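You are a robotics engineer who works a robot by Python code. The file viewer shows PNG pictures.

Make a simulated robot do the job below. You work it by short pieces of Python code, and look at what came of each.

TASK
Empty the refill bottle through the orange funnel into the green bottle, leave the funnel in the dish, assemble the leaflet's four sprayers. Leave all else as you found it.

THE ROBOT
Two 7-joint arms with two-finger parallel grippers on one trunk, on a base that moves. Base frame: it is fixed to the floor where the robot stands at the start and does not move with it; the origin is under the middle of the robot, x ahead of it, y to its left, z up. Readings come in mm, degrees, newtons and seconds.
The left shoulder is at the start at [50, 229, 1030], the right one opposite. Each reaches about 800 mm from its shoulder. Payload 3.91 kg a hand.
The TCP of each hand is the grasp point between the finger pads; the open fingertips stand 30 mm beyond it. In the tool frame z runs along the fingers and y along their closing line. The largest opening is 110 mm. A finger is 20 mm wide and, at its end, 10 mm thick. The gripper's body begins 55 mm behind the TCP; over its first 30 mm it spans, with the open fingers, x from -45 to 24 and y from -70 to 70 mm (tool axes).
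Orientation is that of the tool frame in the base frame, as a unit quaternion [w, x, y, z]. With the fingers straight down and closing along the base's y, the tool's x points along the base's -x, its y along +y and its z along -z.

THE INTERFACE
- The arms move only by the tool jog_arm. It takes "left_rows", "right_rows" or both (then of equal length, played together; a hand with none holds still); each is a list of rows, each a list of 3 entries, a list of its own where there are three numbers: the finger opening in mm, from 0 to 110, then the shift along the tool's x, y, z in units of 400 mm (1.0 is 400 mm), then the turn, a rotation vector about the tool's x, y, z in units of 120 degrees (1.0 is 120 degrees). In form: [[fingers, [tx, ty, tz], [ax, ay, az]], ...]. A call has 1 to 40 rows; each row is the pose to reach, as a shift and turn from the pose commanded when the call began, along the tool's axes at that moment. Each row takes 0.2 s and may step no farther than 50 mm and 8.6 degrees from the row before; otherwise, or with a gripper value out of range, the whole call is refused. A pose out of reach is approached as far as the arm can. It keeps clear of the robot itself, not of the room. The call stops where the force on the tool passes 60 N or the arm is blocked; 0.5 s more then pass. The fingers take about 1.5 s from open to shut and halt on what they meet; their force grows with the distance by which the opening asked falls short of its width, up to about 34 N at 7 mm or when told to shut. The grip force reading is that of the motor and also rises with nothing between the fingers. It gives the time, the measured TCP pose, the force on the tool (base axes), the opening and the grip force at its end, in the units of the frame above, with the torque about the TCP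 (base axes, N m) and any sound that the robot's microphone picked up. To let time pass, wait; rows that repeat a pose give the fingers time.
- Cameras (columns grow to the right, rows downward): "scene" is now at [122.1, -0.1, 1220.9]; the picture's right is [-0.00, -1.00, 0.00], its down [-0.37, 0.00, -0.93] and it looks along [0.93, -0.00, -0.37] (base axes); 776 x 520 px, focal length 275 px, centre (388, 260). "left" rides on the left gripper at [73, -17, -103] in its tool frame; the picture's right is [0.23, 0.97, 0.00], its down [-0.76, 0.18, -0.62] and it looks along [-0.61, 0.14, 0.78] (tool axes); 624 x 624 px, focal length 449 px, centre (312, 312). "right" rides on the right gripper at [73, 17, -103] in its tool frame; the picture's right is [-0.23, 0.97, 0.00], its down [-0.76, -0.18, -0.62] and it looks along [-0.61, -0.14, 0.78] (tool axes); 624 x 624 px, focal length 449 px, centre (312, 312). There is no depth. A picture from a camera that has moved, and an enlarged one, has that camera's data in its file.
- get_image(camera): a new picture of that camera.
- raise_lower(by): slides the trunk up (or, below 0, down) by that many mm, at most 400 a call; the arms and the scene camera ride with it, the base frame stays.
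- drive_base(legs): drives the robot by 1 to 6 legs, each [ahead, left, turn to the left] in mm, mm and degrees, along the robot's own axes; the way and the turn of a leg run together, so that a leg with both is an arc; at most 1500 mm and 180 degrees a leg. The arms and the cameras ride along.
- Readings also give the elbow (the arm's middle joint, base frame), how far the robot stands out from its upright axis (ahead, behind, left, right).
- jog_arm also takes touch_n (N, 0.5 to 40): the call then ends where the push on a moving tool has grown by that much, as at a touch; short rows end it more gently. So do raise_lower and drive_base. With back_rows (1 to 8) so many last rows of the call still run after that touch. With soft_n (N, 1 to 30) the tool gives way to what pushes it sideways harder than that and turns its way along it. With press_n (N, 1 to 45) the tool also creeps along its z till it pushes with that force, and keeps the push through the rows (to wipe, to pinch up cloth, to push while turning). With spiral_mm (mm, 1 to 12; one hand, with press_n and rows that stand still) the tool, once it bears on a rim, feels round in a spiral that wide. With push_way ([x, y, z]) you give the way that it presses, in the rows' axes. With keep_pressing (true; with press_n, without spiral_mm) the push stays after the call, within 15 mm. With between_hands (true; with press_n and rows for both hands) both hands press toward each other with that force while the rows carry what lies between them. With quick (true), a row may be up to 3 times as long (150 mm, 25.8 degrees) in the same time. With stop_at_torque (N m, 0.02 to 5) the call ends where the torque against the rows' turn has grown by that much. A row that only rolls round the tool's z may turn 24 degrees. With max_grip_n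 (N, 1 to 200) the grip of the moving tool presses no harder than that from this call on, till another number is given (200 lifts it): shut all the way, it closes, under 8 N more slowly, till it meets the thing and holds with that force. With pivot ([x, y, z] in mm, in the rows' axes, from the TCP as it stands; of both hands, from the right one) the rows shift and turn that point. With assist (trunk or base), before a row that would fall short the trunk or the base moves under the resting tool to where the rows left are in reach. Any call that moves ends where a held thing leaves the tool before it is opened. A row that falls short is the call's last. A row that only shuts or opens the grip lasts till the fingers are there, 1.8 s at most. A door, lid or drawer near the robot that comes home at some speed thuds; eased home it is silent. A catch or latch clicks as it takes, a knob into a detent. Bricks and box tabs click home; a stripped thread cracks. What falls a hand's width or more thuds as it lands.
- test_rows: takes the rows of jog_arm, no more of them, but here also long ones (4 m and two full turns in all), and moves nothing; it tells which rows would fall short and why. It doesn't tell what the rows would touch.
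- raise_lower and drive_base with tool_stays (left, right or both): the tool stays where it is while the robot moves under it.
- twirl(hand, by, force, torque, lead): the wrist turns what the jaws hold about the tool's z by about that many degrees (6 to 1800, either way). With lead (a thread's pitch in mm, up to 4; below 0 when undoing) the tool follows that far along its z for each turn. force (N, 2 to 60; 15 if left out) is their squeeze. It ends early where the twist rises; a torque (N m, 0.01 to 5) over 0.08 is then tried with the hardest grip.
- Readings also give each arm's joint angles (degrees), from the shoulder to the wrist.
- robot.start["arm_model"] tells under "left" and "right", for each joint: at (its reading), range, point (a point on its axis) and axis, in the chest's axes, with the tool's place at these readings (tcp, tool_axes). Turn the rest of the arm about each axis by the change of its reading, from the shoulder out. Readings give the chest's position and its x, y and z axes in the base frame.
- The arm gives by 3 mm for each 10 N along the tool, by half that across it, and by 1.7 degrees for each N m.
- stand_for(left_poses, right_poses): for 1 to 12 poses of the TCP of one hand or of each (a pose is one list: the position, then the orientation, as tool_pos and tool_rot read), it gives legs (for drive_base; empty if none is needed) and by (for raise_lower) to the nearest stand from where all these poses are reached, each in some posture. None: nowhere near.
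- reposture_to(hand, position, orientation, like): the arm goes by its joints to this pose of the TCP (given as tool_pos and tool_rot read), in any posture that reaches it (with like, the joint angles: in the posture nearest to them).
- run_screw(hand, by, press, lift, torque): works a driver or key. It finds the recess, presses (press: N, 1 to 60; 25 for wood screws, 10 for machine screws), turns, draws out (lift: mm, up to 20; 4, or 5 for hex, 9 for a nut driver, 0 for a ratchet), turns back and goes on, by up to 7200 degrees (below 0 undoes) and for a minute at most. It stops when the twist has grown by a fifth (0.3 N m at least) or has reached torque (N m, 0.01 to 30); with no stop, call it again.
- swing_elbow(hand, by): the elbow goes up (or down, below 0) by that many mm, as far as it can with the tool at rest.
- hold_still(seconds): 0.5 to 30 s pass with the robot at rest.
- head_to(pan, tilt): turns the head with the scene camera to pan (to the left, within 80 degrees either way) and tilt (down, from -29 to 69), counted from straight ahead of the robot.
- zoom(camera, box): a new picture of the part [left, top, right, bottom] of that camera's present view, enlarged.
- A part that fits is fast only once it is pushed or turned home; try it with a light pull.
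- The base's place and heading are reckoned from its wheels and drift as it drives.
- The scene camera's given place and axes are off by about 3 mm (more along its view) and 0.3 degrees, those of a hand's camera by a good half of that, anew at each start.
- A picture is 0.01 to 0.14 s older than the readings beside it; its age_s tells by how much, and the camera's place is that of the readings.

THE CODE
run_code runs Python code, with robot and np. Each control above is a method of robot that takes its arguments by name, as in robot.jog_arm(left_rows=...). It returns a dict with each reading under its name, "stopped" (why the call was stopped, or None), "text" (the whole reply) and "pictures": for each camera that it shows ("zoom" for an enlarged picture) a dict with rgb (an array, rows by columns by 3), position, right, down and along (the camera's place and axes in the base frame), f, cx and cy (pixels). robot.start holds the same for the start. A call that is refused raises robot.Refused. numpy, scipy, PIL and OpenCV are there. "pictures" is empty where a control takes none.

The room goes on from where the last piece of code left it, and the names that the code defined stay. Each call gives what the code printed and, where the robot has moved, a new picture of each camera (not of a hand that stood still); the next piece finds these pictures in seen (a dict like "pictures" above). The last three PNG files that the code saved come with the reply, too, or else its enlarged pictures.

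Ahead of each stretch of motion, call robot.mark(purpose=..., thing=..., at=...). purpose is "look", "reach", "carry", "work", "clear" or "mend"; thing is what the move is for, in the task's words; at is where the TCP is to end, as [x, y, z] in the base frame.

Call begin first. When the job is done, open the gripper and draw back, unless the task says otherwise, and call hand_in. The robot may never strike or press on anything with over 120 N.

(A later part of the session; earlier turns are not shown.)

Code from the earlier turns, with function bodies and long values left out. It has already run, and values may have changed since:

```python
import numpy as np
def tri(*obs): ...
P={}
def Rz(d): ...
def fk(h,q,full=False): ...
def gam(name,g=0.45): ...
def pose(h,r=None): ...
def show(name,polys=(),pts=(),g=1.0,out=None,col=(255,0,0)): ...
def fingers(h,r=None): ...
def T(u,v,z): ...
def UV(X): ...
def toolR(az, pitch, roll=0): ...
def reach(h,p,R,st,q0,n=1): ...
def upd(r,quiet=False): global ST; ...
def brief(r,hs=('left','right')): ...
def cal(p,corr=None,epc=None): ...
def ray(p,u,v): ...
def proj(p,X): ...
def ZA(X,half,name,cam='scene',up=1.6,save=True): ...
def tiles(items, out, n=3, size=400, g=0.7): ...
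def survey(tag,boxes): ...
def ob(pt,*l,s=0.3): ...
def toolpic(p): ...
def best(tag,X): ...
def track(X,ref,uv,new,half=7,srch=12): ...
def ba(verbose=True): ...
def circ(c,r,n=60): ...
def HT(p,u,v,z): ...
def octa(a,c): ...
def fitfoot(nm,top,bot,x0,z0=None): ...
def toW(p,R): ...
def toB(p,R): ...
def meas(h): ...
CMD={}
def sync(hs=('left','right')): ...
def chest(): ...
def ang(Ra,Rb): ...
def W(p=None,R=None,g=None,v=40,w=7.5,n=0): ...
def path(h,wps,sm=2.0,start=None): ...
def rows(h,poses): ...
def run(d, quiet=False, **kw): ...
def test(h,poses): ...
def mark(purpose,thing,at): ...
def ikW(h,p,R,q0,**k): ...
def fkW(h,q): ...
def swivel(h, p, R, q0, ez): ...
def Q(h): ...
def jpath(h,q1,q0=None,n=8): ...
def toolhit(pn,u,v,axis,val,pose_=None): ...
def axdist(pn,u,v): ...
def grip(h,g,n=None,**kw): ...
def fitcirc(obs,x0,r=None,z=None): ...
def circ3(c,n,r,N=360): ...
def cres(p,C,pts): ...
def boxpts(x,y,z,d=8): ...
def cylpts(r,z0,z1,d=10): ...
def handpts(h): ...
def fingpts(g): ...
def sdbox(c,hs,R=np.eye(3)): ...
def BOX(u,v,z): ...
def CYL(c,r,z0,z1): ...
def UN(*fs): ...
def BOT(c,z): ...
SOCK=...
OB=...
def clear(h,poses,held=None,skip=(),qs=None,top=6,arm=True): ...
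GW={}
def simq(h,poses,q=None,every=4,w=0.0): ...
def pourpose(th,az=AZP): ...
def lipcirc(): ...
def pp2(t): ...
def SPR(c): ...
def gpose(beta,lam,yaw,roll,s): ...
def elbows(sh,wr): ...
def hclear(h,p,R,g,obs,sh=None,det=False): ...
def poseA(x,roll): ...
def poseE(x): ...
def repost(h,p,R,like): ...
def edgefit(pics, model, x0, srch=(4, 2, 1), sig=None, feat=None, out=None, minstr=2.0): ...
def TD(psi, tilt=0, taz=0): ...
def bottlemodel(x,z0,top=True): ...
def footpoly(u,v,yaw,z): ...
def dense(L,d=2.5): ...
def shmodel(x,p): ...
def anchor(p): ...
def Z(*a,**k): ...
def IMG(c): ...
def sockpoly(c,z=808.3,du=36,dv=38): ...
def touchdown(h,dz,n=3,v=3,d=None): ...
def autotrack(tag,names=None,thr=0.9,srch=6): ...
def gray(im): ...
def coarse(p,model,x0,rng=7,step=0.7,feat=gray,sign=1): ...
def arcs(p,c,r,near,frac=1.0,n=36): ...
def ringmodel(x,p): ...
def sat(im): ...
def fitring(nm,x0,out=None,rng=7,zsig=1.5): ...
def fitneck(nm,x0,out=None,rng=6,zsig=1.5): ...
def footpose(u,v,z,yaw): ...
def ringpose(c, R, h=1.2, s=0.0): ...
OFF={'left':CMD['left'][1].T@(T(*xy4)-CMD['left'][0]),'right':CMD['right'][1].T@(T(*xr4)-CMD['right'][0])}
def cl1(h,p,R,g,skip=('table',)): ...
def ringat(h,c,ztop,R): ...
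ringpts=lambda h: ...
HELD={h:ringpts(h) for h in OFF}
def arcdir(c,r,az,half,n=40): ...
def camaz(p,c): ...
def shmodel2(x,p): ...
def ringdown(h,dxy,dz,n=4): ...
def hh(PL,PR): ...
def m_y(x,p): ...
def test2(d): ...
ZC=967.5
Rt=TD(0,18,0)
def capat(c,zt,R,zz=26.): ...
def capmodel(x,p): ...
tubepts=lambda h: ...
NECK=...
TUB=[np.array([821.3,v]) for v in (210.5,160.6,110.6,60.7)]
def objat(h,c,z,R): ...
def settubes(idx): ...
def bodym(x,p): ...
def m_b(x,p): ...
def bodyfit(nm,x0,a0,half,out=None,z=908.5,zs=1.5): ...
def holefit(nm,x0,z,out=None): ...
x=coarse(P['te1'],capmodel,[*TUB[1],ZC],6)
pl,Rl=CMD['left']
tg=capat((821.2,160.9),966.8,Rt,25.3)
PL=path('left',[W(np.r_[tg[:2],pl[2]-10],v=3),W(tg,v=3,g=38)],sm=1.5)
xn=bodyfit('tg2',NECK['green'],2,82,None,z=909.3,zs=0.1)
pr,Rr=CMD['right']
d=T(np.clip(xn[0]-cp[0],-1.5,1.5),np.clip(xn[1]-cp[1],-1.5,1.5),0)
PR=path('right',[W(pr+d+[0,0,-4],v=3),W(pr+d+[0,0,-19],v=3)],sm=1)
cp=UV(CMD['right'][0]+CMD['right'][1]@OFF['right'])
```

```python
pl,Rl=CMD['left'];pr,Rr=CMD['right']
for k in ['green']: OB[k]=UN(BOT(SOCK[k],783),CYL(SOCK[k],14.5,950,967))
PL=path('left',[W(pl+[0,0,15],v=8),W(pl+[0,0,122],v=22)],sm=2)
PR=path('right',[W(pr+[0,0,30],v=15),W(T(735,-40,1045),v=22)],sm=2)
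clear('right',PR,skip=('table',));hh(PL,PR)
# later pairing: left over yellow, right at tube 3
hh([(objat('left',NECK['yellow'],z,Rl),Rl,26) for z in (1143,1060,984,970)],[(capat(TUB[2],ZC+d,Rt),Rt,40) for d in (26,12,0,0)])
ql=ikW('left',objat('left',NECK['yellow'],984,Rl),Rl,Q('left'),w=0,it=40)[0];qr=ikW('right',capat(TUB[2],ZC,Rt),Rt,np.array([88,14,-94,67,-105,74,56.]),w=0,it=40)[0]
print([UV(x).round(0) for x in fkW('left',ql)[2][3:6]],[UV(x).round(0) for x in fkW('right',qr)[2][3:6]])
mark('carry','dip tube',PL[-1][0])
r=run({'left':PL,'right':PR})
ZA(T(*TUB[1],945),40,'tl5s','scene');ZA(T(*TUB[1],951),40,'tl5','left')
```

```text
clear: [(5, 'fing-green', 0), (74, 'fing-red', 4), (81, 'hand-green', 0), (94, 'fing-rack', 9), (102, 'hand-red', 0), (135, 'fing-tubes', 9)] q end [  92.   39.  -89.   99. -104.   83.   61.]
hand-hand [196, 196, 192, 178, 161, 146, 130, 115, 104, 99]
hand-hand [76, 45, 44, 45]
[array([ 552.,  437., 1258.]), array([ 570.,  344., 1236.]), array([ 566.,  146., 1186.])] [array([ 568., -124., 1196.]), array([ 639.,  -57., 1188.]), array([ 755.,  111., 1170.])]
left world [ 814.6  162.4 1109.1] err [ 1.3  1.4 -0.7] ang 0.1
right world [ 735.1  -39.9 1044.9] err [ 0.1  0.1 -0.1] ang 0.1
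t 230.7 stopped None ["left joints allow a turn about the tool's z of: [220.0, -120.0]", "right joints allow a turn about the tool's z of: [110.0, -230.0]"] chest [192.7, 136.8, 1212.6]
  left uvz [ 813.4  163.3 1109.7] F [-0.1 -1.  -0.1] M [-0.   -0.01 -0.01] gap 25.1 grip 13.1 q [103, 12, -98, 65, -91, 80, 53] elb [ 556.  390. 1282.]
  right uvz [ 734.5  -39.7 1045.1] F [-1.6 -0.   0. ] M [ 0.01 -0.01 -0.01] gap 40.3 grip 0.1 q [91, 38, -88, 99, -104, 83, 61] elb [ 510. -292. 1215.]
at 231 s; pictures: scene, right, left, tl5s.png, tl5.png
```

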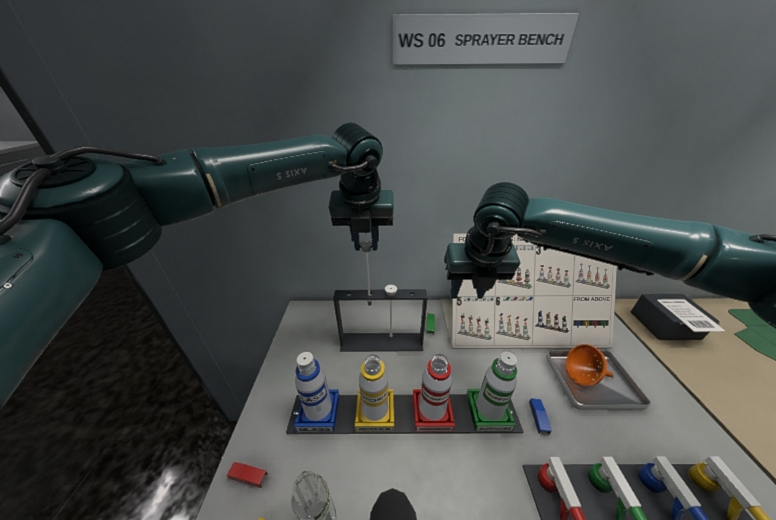

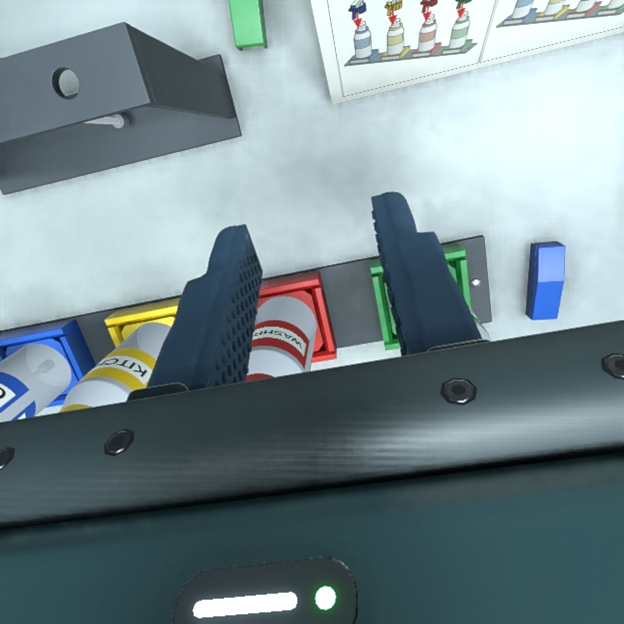

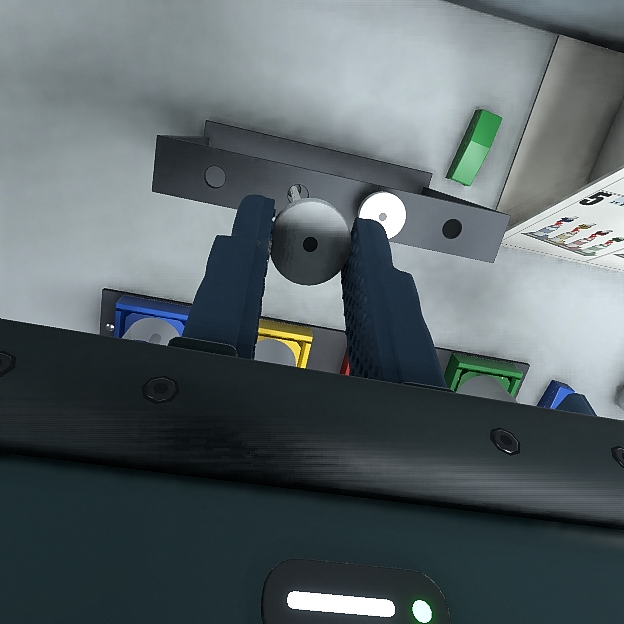

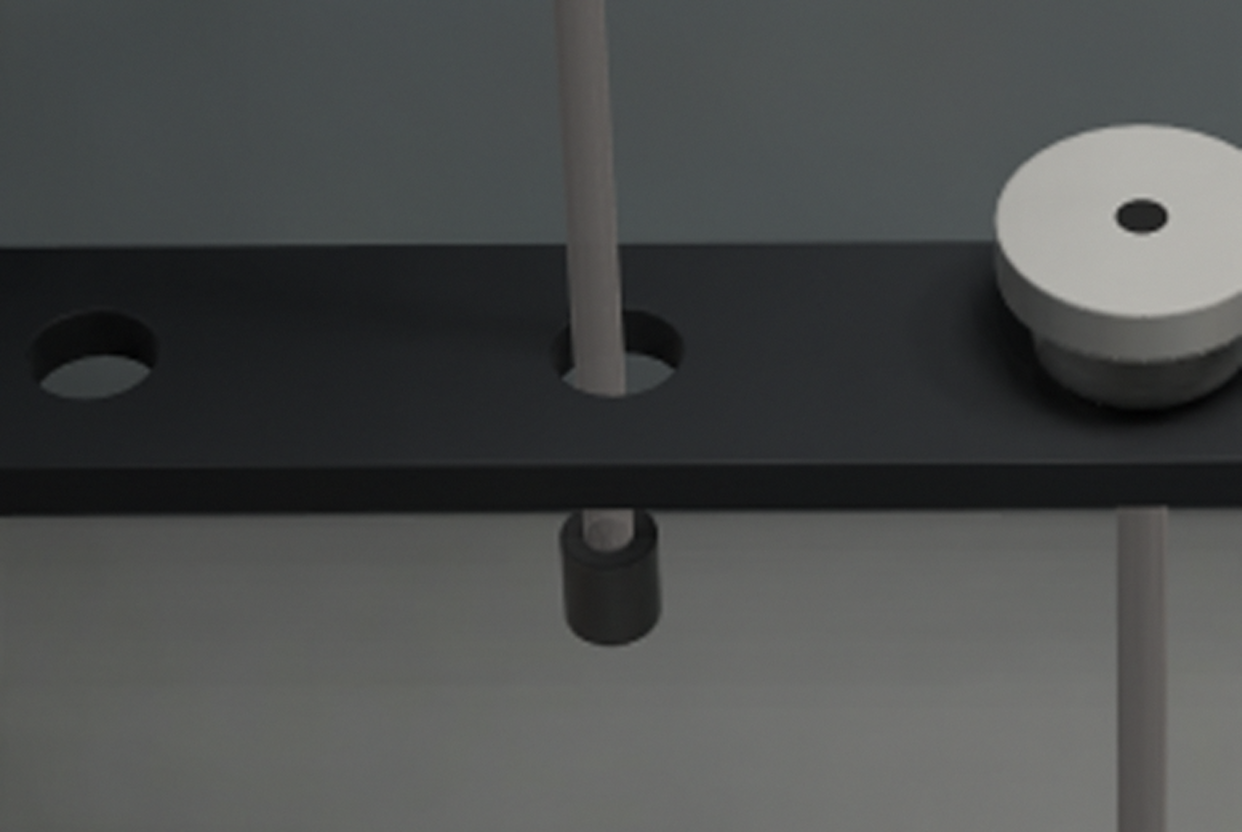

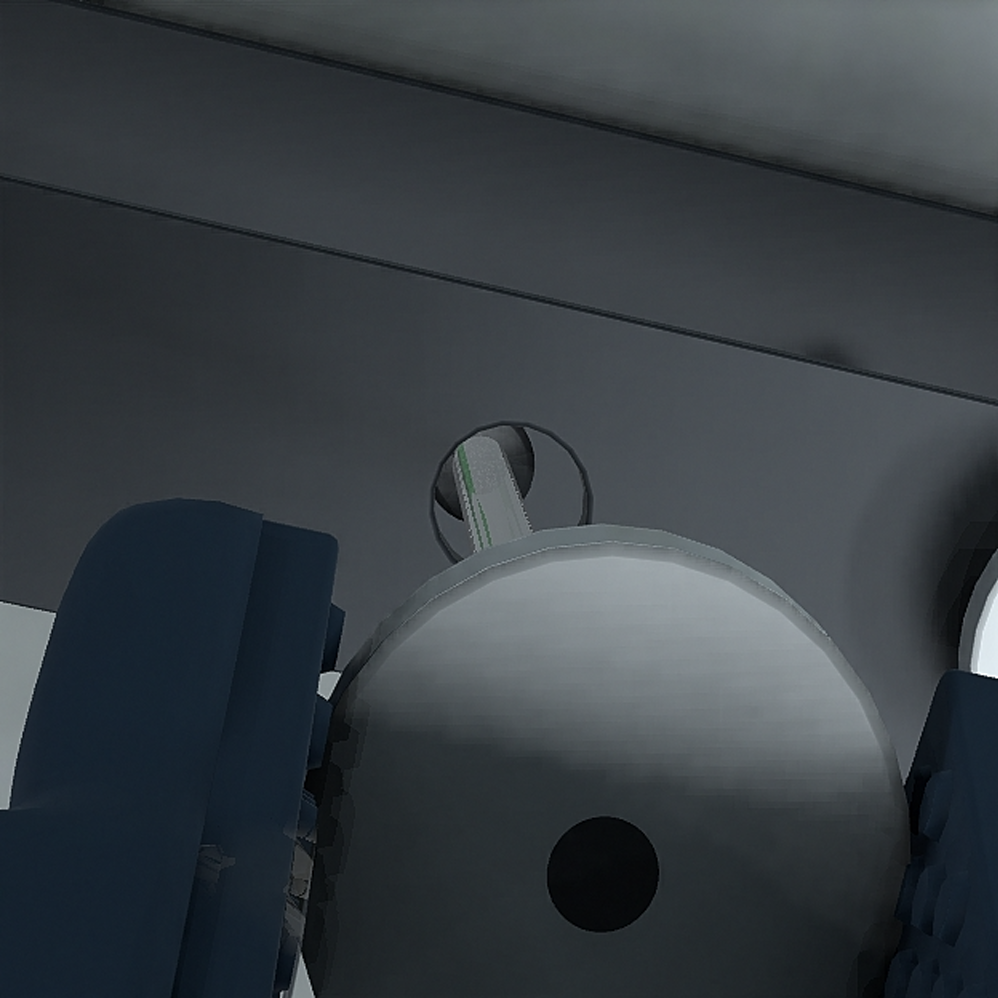

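```python
X,e=tri((P['tl5s'],608,535),(P['tl5'],479,463));print('strainer top',UV(X),e)
Xh,e=tri((P['tl5s'],618,352),(P['tl5'],511,502));print('hole',UV(Xh),e)
print('cap',UV(CMD['left'][0]+CMD['left'][1]@OFF['left']))
d=Xh-X;d[2]=0;print(UV(d))
pl,Rl=CMD['left']
PL=path('left',[W(pl+d+[0,0,5],v=3),W(pl+d+[0,0,40],v=5)],sm=1)
mark('carry','dip tube',PL[-1][0])
r=run({'left':PL},touch_n=2)
if not r['stopped']:
    pr,Rr=CMD['right'];pl,Rl=CMD['left'];settubes([2])
    Rl2=Rz(-25)@Rl
    PL=path('left',[W(pl+[0,0,24],v=14),W(objat('left',NECK['yellow'],1156,Rl2),R=Rl2,v=28),W(objat('left',NECK['yellow'],1143,Rl2),v=12)],sm=3)
    PR=path('right',[W(n=6),W(T(795,85,1050),R=Rt,v=25),W(capat(TUB[2],ZC+26,Rt),g=44,v=15)],sm=2.5)
    clear('left',PL,held=HELD['left'],skip=('table',));clear('right',PR,skip=('table',));hh(PL,PR)
    hh([(objat('left',NECK['yellow'],z,Rl2),Rl2,26) for z in (1143,1060,984,970)],[(capat(TUB[2],ZC+d,Rt),Rt,40) for d in (26,12,0,0)])
    t=test2({'left':PL+path('left',[W(objat('left',NECK['yellow'],970,Rl2))],start=PL[-1][:2]),'right':PR+path('right',[W(capat(TUB[2],ZC,Rt))],start=PR[-1][:2])})
ZA(T(*TUB[1],960),40,'tl6s','scene')
```

```text
strainer top [821.76 161.91 929.71] [0.49, 0.49]
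hole [821.54 159.99 953.22] [0.43, 0.43]
cap [ 821.19  161.31 1088.57]
[-0.22 -1.92  0.  ]
left world [ 814.5  158.5 1151.3] err [ 1.1 -1.   1.6] ang 0.1
t 233.2 stopped None ["left joints allow a turn about the tool's z of: [220.0, -120.0]"] chest [192.5, 136.7, 1212.6]
  left uvz [ 813.   159.  1151.3] F [0.5 0.1 0.8] M [-0.01  0.01  0.03] gap 25.1 grip 12.5 q [106, 10, -96, 61, -88, 84, 51] elb [ 551.  381. 1301.]
clear: [(9, 'held-rack', 0), (11, 'held-yellow', 12), (30, 'held-tubes', 1), (100, 'held-blue', 12), (101, 'held-red', 12), (118, 'hand-wall', 1)] q end [112.  27. -89. 111. -83.  84.  59.]
clear: [(18, 'fing-tubes', 17), (33, 'fing-rack', 17), (98, 'hand-tubes', 17), (102, 'fing-green', 5), (108, 'fing-red', 0), (114, 'hand-rack', 17)] q end [  88.    6.  -90.   61. -107.   79.   57.]
hand-hand [115, 118, 118, 111, 105, 98, 92, 82, 77, 76, 76, 59, 51, 51, 56, 64, 69, 71]
hand-hand [71, 38, 35, 38]
test2: every row is in reach
at 233 s; pictures: scene, left, tl6s.png
```

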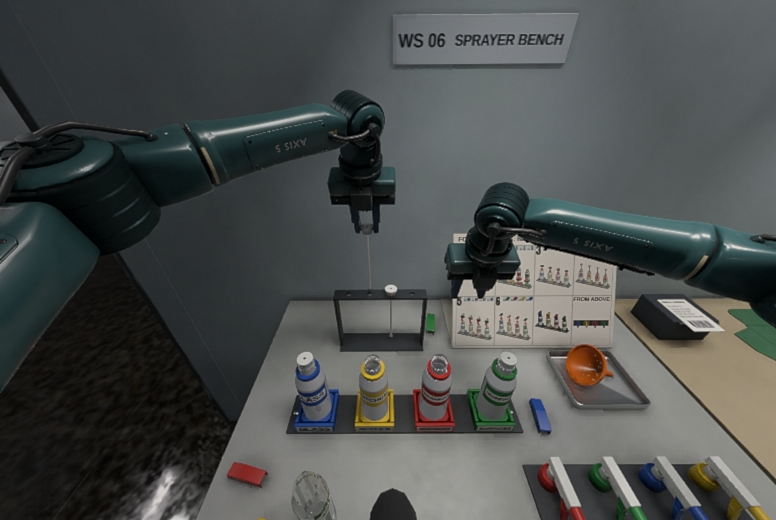

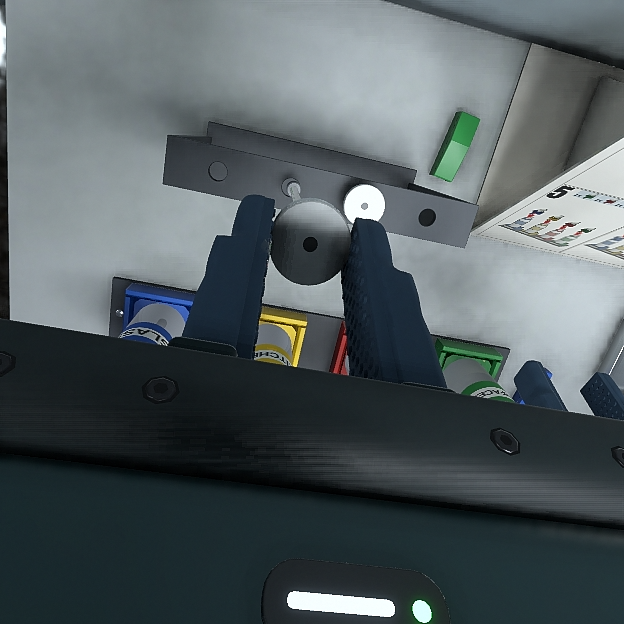

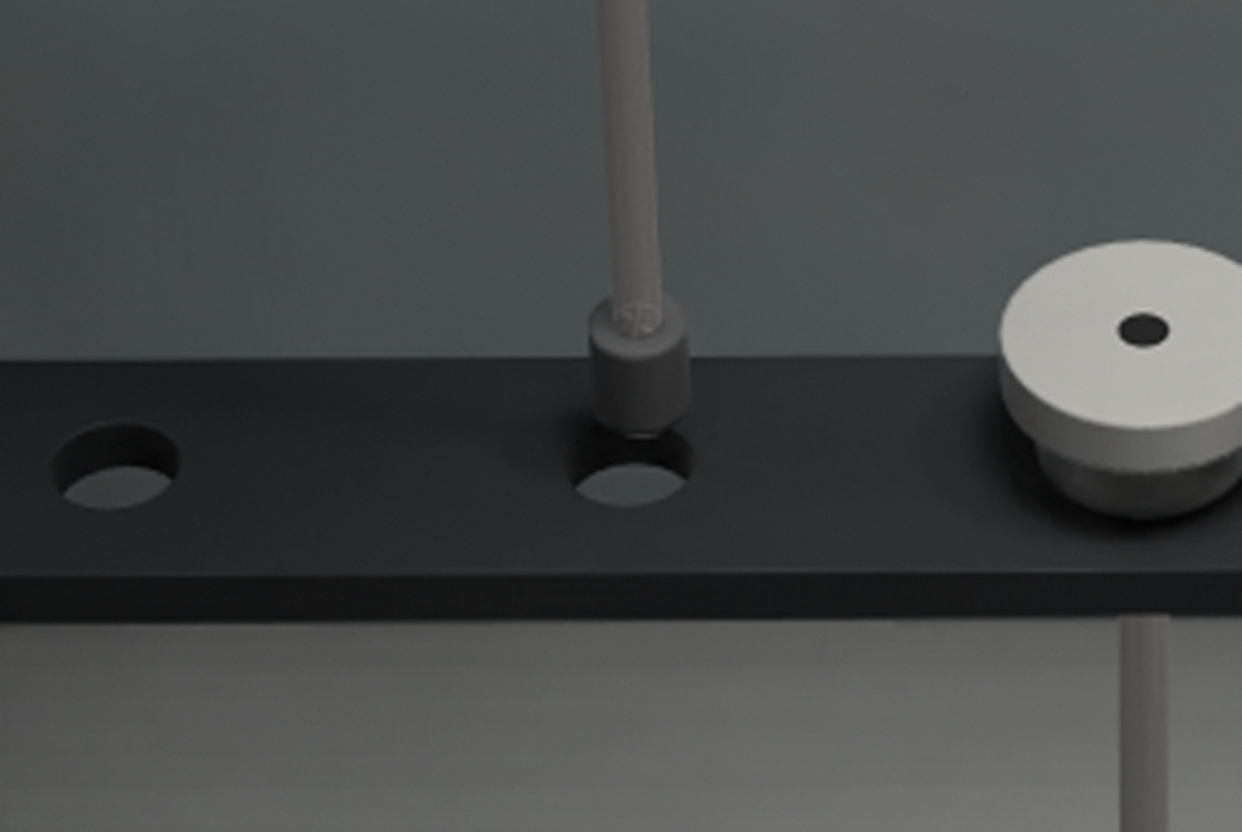

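```python
pl,Rl=CMD['left']
Rl2=Rz(-15)@Rl
PL=path('left',[W(pl+[0,0,24],v=14),W(objat('left',NECK['yellow'],1156,Rl2),R=Rl2,v=28),W(objat('left',NECK['yellow'],1143,Rl2),v=12)],sm=3)
hh(PL,[CMD['right']+(40,)])
mark('carry','dip tube',PL[-1][0])
r=run({'left':PL})
ZA(T(*NECK['yellow'],965),40,'ty1s','scene');ZA(T(*NECK['yellow'],950),45,'ty1','left')
xn=bodyfit('ty1',NECK['yellow'],-20,100,'ty1f',zs=0.3)
print('cap',UV(CMD['left'][0]+CMD['left'][1]@OFF['left']))
```

```text
hand-hand [115, 118, 118, 111, 103, 96, 91, 89, 94, 100, 104, 105, 105]
left world [ 624.2  147.7 1164.3] err [-0.6 -0.2  0.2] ang 0.1
t 236.4 stopped None ["left joints allow a turn about the tool's z of: [240.0, -100.0]"] chest [191.8, 136.3, 1209.0]
  left uvz [ 622.6  147.4 1164.8] F [-0.6 -0.5  1.2] M [ 0.03 -0.01 -0.01] gap 25.1 grip 13.1 q [114, 26, -90, 110, -83, 86, 70] elb [ 520.  457. 1326.]
fit [631.43 144.88 908.47] n 59 inl 0.78
cap [ 631.81  145.74 1143.07]
at 236 s; pictures: scene, left, ty1s.png, ty1.png, ty1f.png
```

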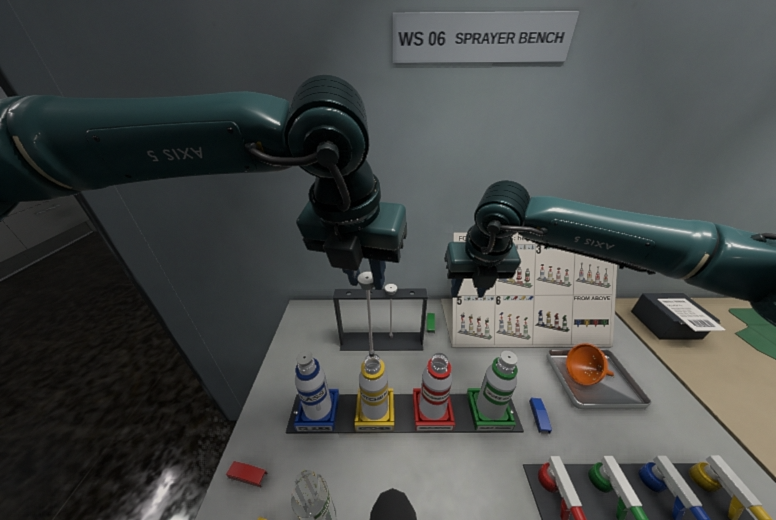

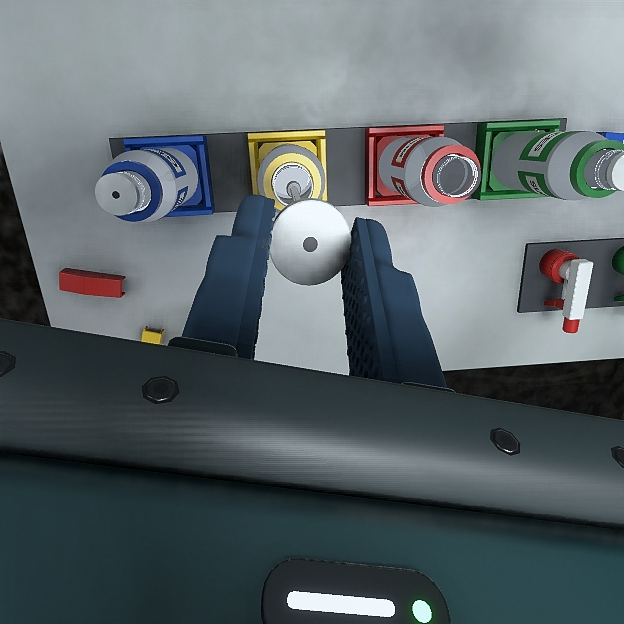

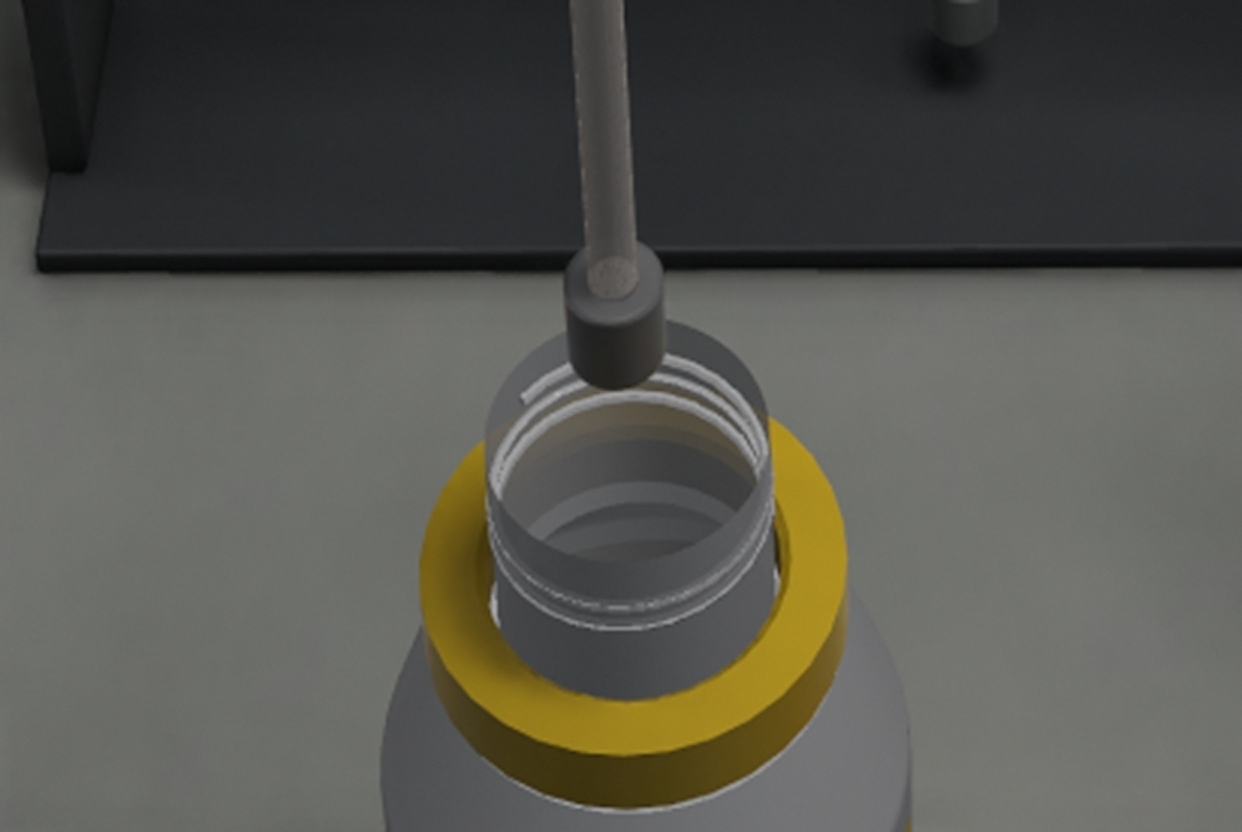

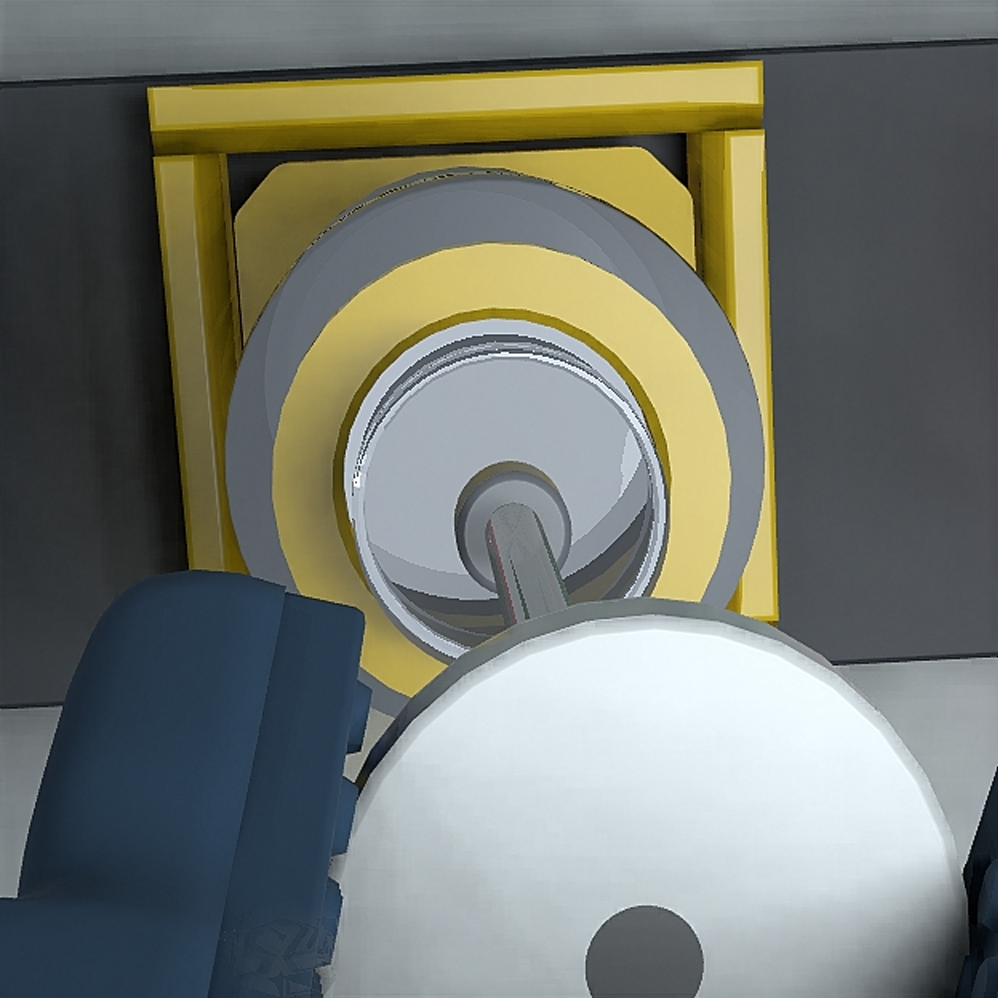

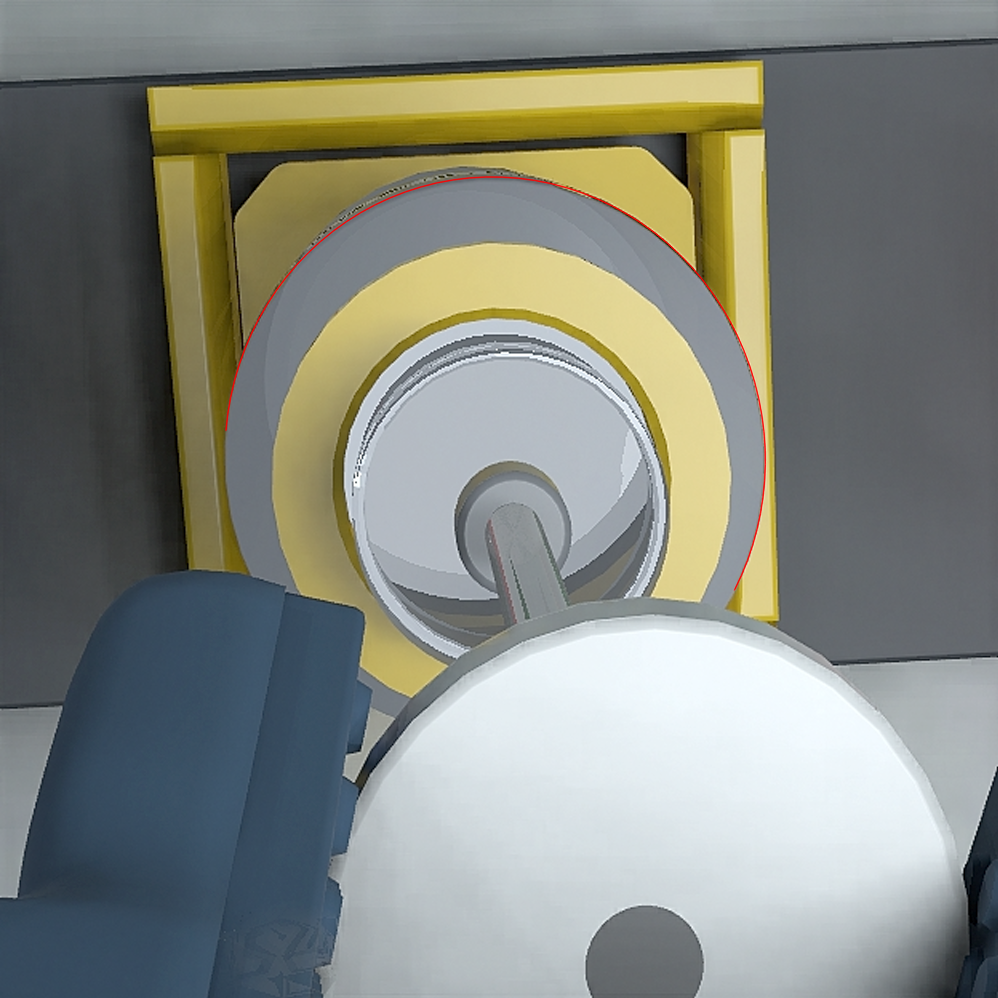

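```python
def seat_tube(h,k,a0):
    p,R=CMD[h];c=NECK[k]
    ps=path(h,[W(p+[0,0,-10],v=7),W(p+[0,0,-35],v=13),W(objat(h,c,984,R),v=22)],sm=2)
    mark('carry','dip tube',ps[-1][0]-[0,0,14])
    run({h:ps})
    ZA(T(*c,955),42,'ts2',h);xn=bodyfit('ts2',c,a0,78,'ts2f',z=909,zs=0.2)
    cp=UV(CMD[h][0]+CMD[h][1]@OFF[h]);d=xn[:2]-cp[:2];print('cap',cp,'d',d)
    if np.linalg.norm(d)>2.5: return False
    p,R=CMD[h];d=T(*d,0)
    r=run({h:path(h,[W(p+d+[0,0,-4],v=3),W(p+d+[0,0,-19],v=3)],sm=1)},touch_n=4)
    cp=UV(CMD[h][0]+CMD[h][1]@OFF[h]);print('cap',cp)
    if cp[2]<973.5:
        mark('clear','dip tube',CMD[h][0]);grip(h,40);GW[h]=0
        OB[k]=UN(BOT(SOCK[k],783),CYL(SOCK[k],14.5,950,967))
    ZA(T(*c,962),35,'ts4s','scene');ZA(T(*c,962),40,'ts4',h)
    return True
NECK['yellow']=np.array([631.7,145.5])
seat_tube('left','yellow',-24)
```

```text
left world [ 624.8  147.2 1004.8] err [ 0.3 -0.4 -0.3] ang 0.2
t 239.1 stopped None ["left joints allow a turn about the tool's z of: [250.0, -110.0]"] chest [191.8, 136.5, 1211.1]
  left uvz [ 623.1  145.9 1005.2] F [-0.5  0.4  0.8] M [ 0.02 -0.04  0.  ] gap 25.1 grip 12.8 q [98, 25, -104, 115, -105, 73, 78] elb [ 545.  455. 1250.]
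fit [631.11 146.34 909.01] n 57 inl 0.72
cap [631.77 145.38 983.91] d [-0.66  0.96]
left world [623.6 148.4 992. ] err [-0.3  0.   6. ] ang 0.1
t 241.0 stopped stopped in row 7 (left hand): the force on the tool changed by as much as was asked; the commanded pose now lies on the row's line, as far along as the tool got ["left joints allow a turn about the tool's z of: [250.0, -120.0]", "stopped in row 7 (left hand): the force on the tool changed by as much as was asked; the commanded pose now lies on the row's line, as far along as the tool got"] chest [191.7, 136.4, 1211.0]
  left uvz [621.9 147.8 992. ] F [ 0.8 -0.3 -0.4] M [-0.03 -0.02 -0.01] gap 25.1 grip 13.3 q [97, 25, -105, 115, -107, 73, 79] elb [ 544.  457. 1243.]
cap [630.78 146.34 970.89]
left world [623.7 148.4 992. ] err [ 0. -0.  0.] ang 0.0
t 241.6 stopped None ["left joints allow a turn about the tool's z of: [250.0, -120.0]"] chest [191.8, 136.4, 1211.1]
  left uvz [622.  147.8 992. ] F [-0.7  0.1 -0.2] M [ 0.01 -0.01 -0.01] gap 40.4 grip 0.0 q [97, 25, -105, 115, -107, 73, 79] elb [ 544.  457. 1243.]
at 242 s; pictures: scene, left, ts2f.png, ts4s.png, ts4.png
```

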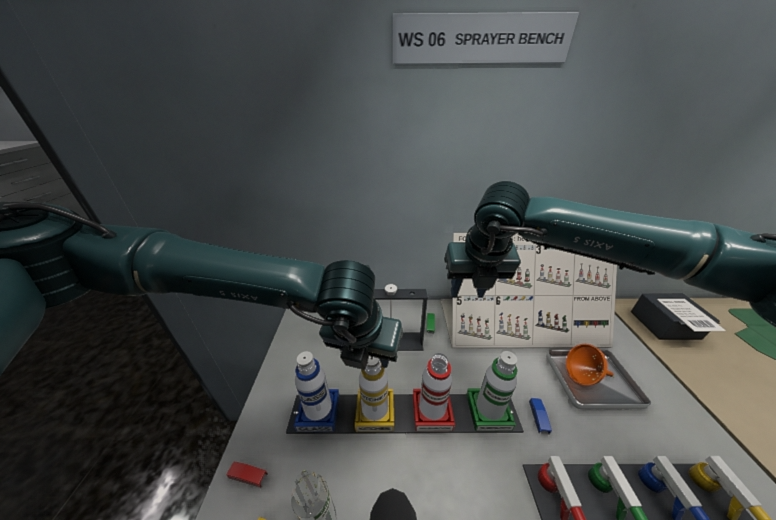

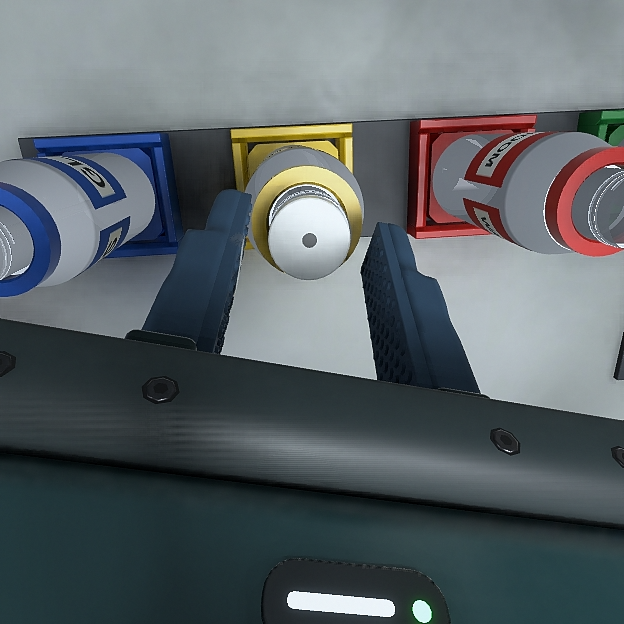

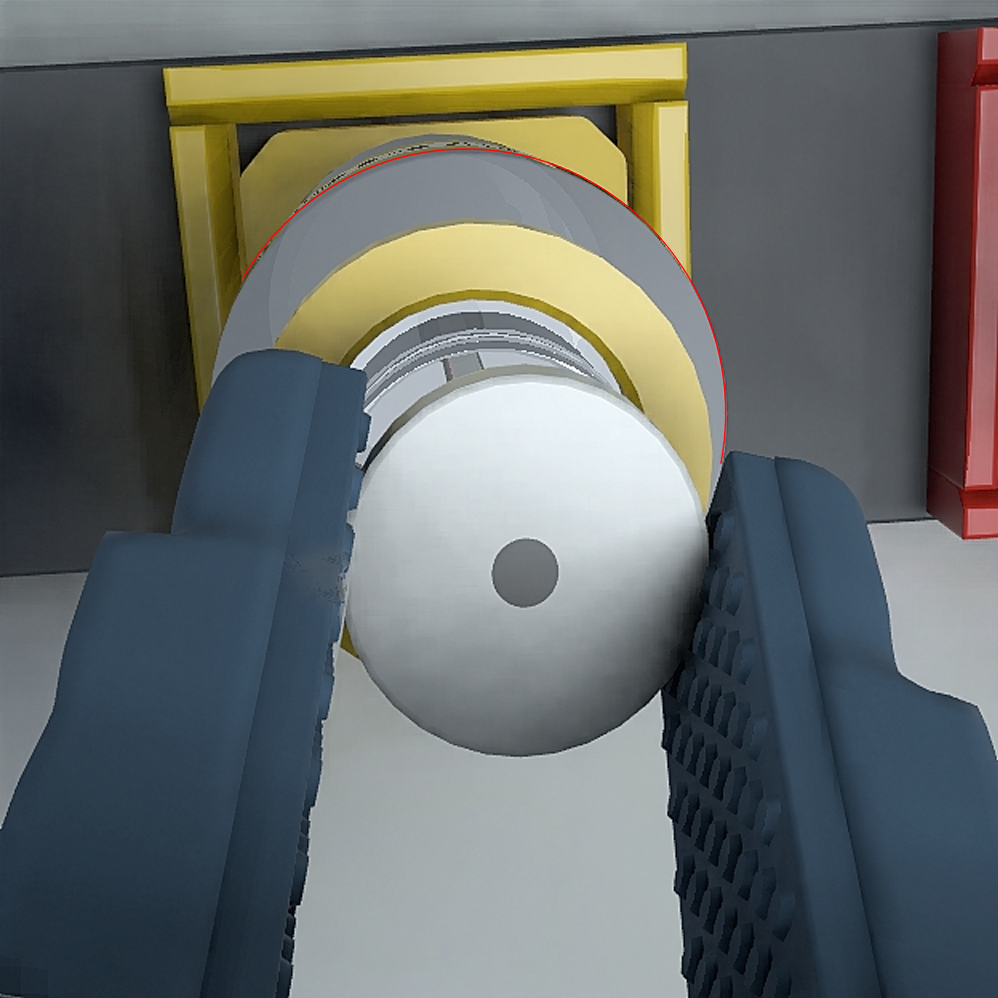

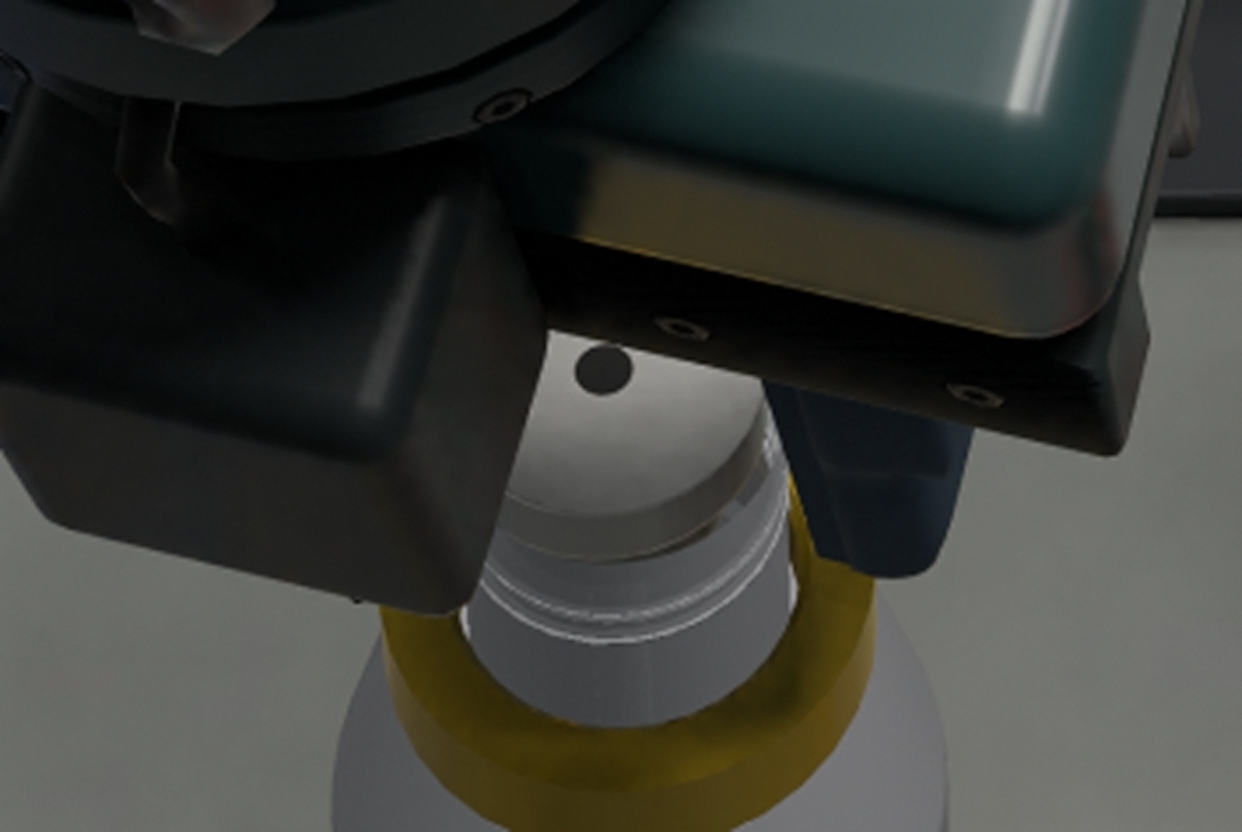

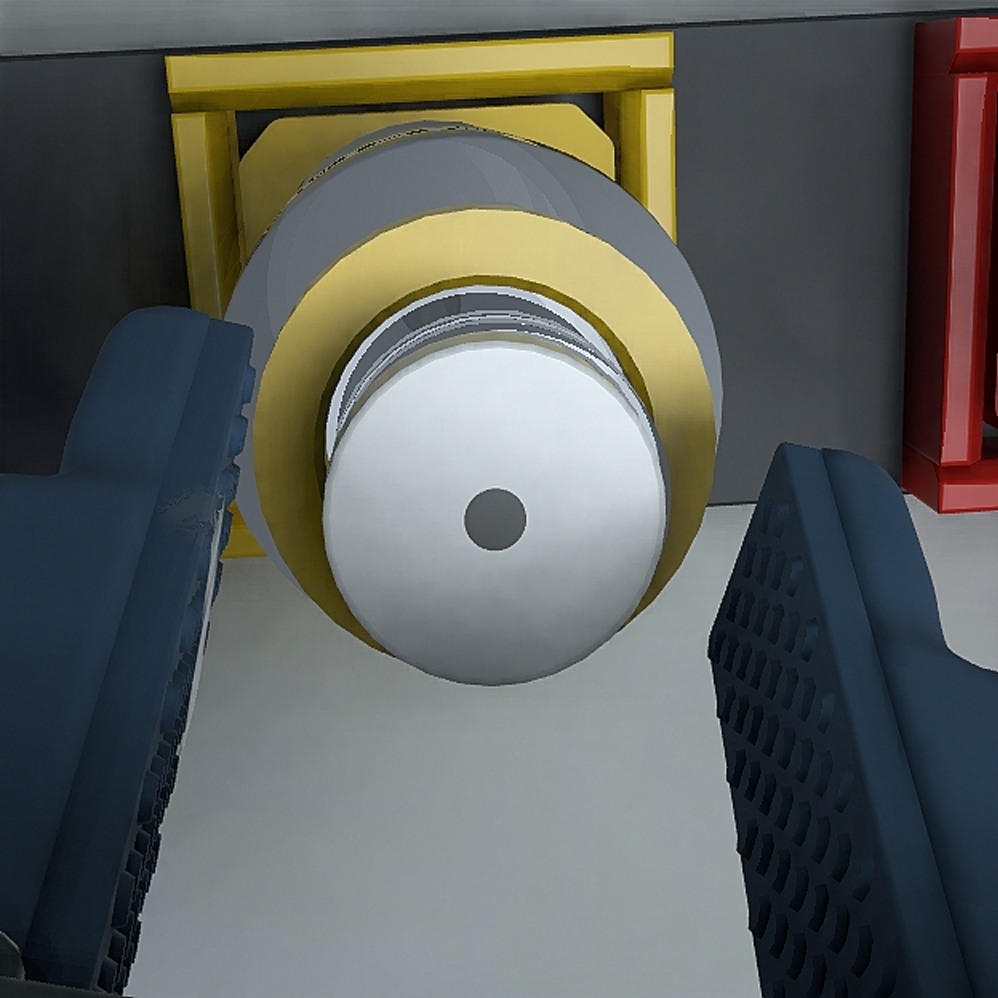

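```python
pl,Rl=CMD['left'];pr,Rr=CMD['right']
PL=path('left',[W(pl+[0,0,35],v=15),W(T(625,260,1055),v=35),W(T(640,490,1050),R=TD(-15,8,-15),v=40)],sm=2.5)
PR=path('right',[W(n=3),W(T(795,85,1050),R=Rt,v=25),W(capat(TUB[2],ZC+26,Rt),g=42,v=15)],sm=2.5)
clear('left',PL,skip=('table',));clear('right',PR,skip=('table',));hh(PL,PR)
t=test2({'left':PL,'right':PR})
if 'every row' in t:
    mark('reach','dip tube',PR[-1][0])
    r=run({'left':PL,'right':PR})
    ZA(T(*TUB[2],ZC),45,'tf1','right')
    xc=holefit('tf1',TUB[2],967.3,'tf1f')
    pr,Rr=CMD['right'];tg=capat(xc,967.3,Rt,25.3)
    if np.linalg.norm(xc-TUB[2])<2.5:
        r=run({'right':path('right',[W(np.r_[tg[:2],pr[2]-10],v=4),W(tg,v=4,g=38)],sm=1.5)})
        ZA(T(*TUB[2],ZC),45,'tf2','right');print(holefit('tf2',TUB[2],967.3),UV(CMD['right'][0]+CMD['right'][1]@[0,0,22.2]))
```

```text
clear: [(5, 'fing-yellow', 0), (48, 'fing-blue', 4), (75, 'fing-red', 0), (80, 'hand-yellow', 0), (86, 'hand-blue', 0), (108, 'hand-red', 0)] q end [ 107.   76. -105.  109.  -88.   83.   17.]
clear: [(18, 'fing-tubes', 14), (33, 'fing-rack', 14), (98, 'hand-tubes', 14), (102, 'fing-green', 2), (108, 'fing-red', 0), (114, 'hand-rack', 14)] q end [  88.    6.  -90.   61. -106.   79.   57.]
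hand-hand [114, 115, 115, 122, 137, 153, 169, 186, 204, 223, 246, 271, 287, 291, 291]
test2: every row is in reach
left world [ 639.5  488.9 1051.1] err [-0.5 -1.1  1.1] ang 0.1
right world [ 812.6  112.3 1016.7] err [-0.6  1.7  1.4] ang 0.3
t 245.1 stopped None ["left joints allow a turn about the tool's z of: [190.0, -150.0]", "right joints allow a turn about the tool's z of: [120.0, -230.0]"] chest [190.7, 137.9, 1210.0]
  left uvz [ 636.8  488.3 1051.2] F [-0.8 -0.  -0.5] M [ 0.    0.   -0.02] gap 40.4 grip 0.0 q [106, 76, -102, 108, -88, 84, 18] elb [ 347.  637. 1232.]
  right uvz [ 811.4  112.9 1016.3] F [-0.9  0.1 -0.3] M [-0.02  0.01 -0.01] gap 41.6 grip 0.1 q [88, 6, -90, 61, -107, 79, 57] elb [ 565. -123. 1203.]
fit [821.66 110.47] n 24 inl 1.00
right world [813.5 110.6 989.1] err [-0.4  0.2  0.7] ang 0.2
t 247.4 stopped None ["right joints allow a turn about the tool's z of: [120.0, -230.0]"] chest [190.8, 137.9, 1210.0]
  right uvz [812.3 110.8 989.9] F [-0.1  0.5 -0.6] M [ 0.04 -0.    0.  ] gap 39.5 grip 0.1 q [86, 5, -91, 60, -108, 77, 58] elb [ 564. -124. 1188.]
fit [821.49 110.73] n 24 inl 1.00
[821.49 110.73] [820.62 110.49 967.47]
at 247 s; pictures: scene, right, left, tf1.png, tf1f.png, tf2.png
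```

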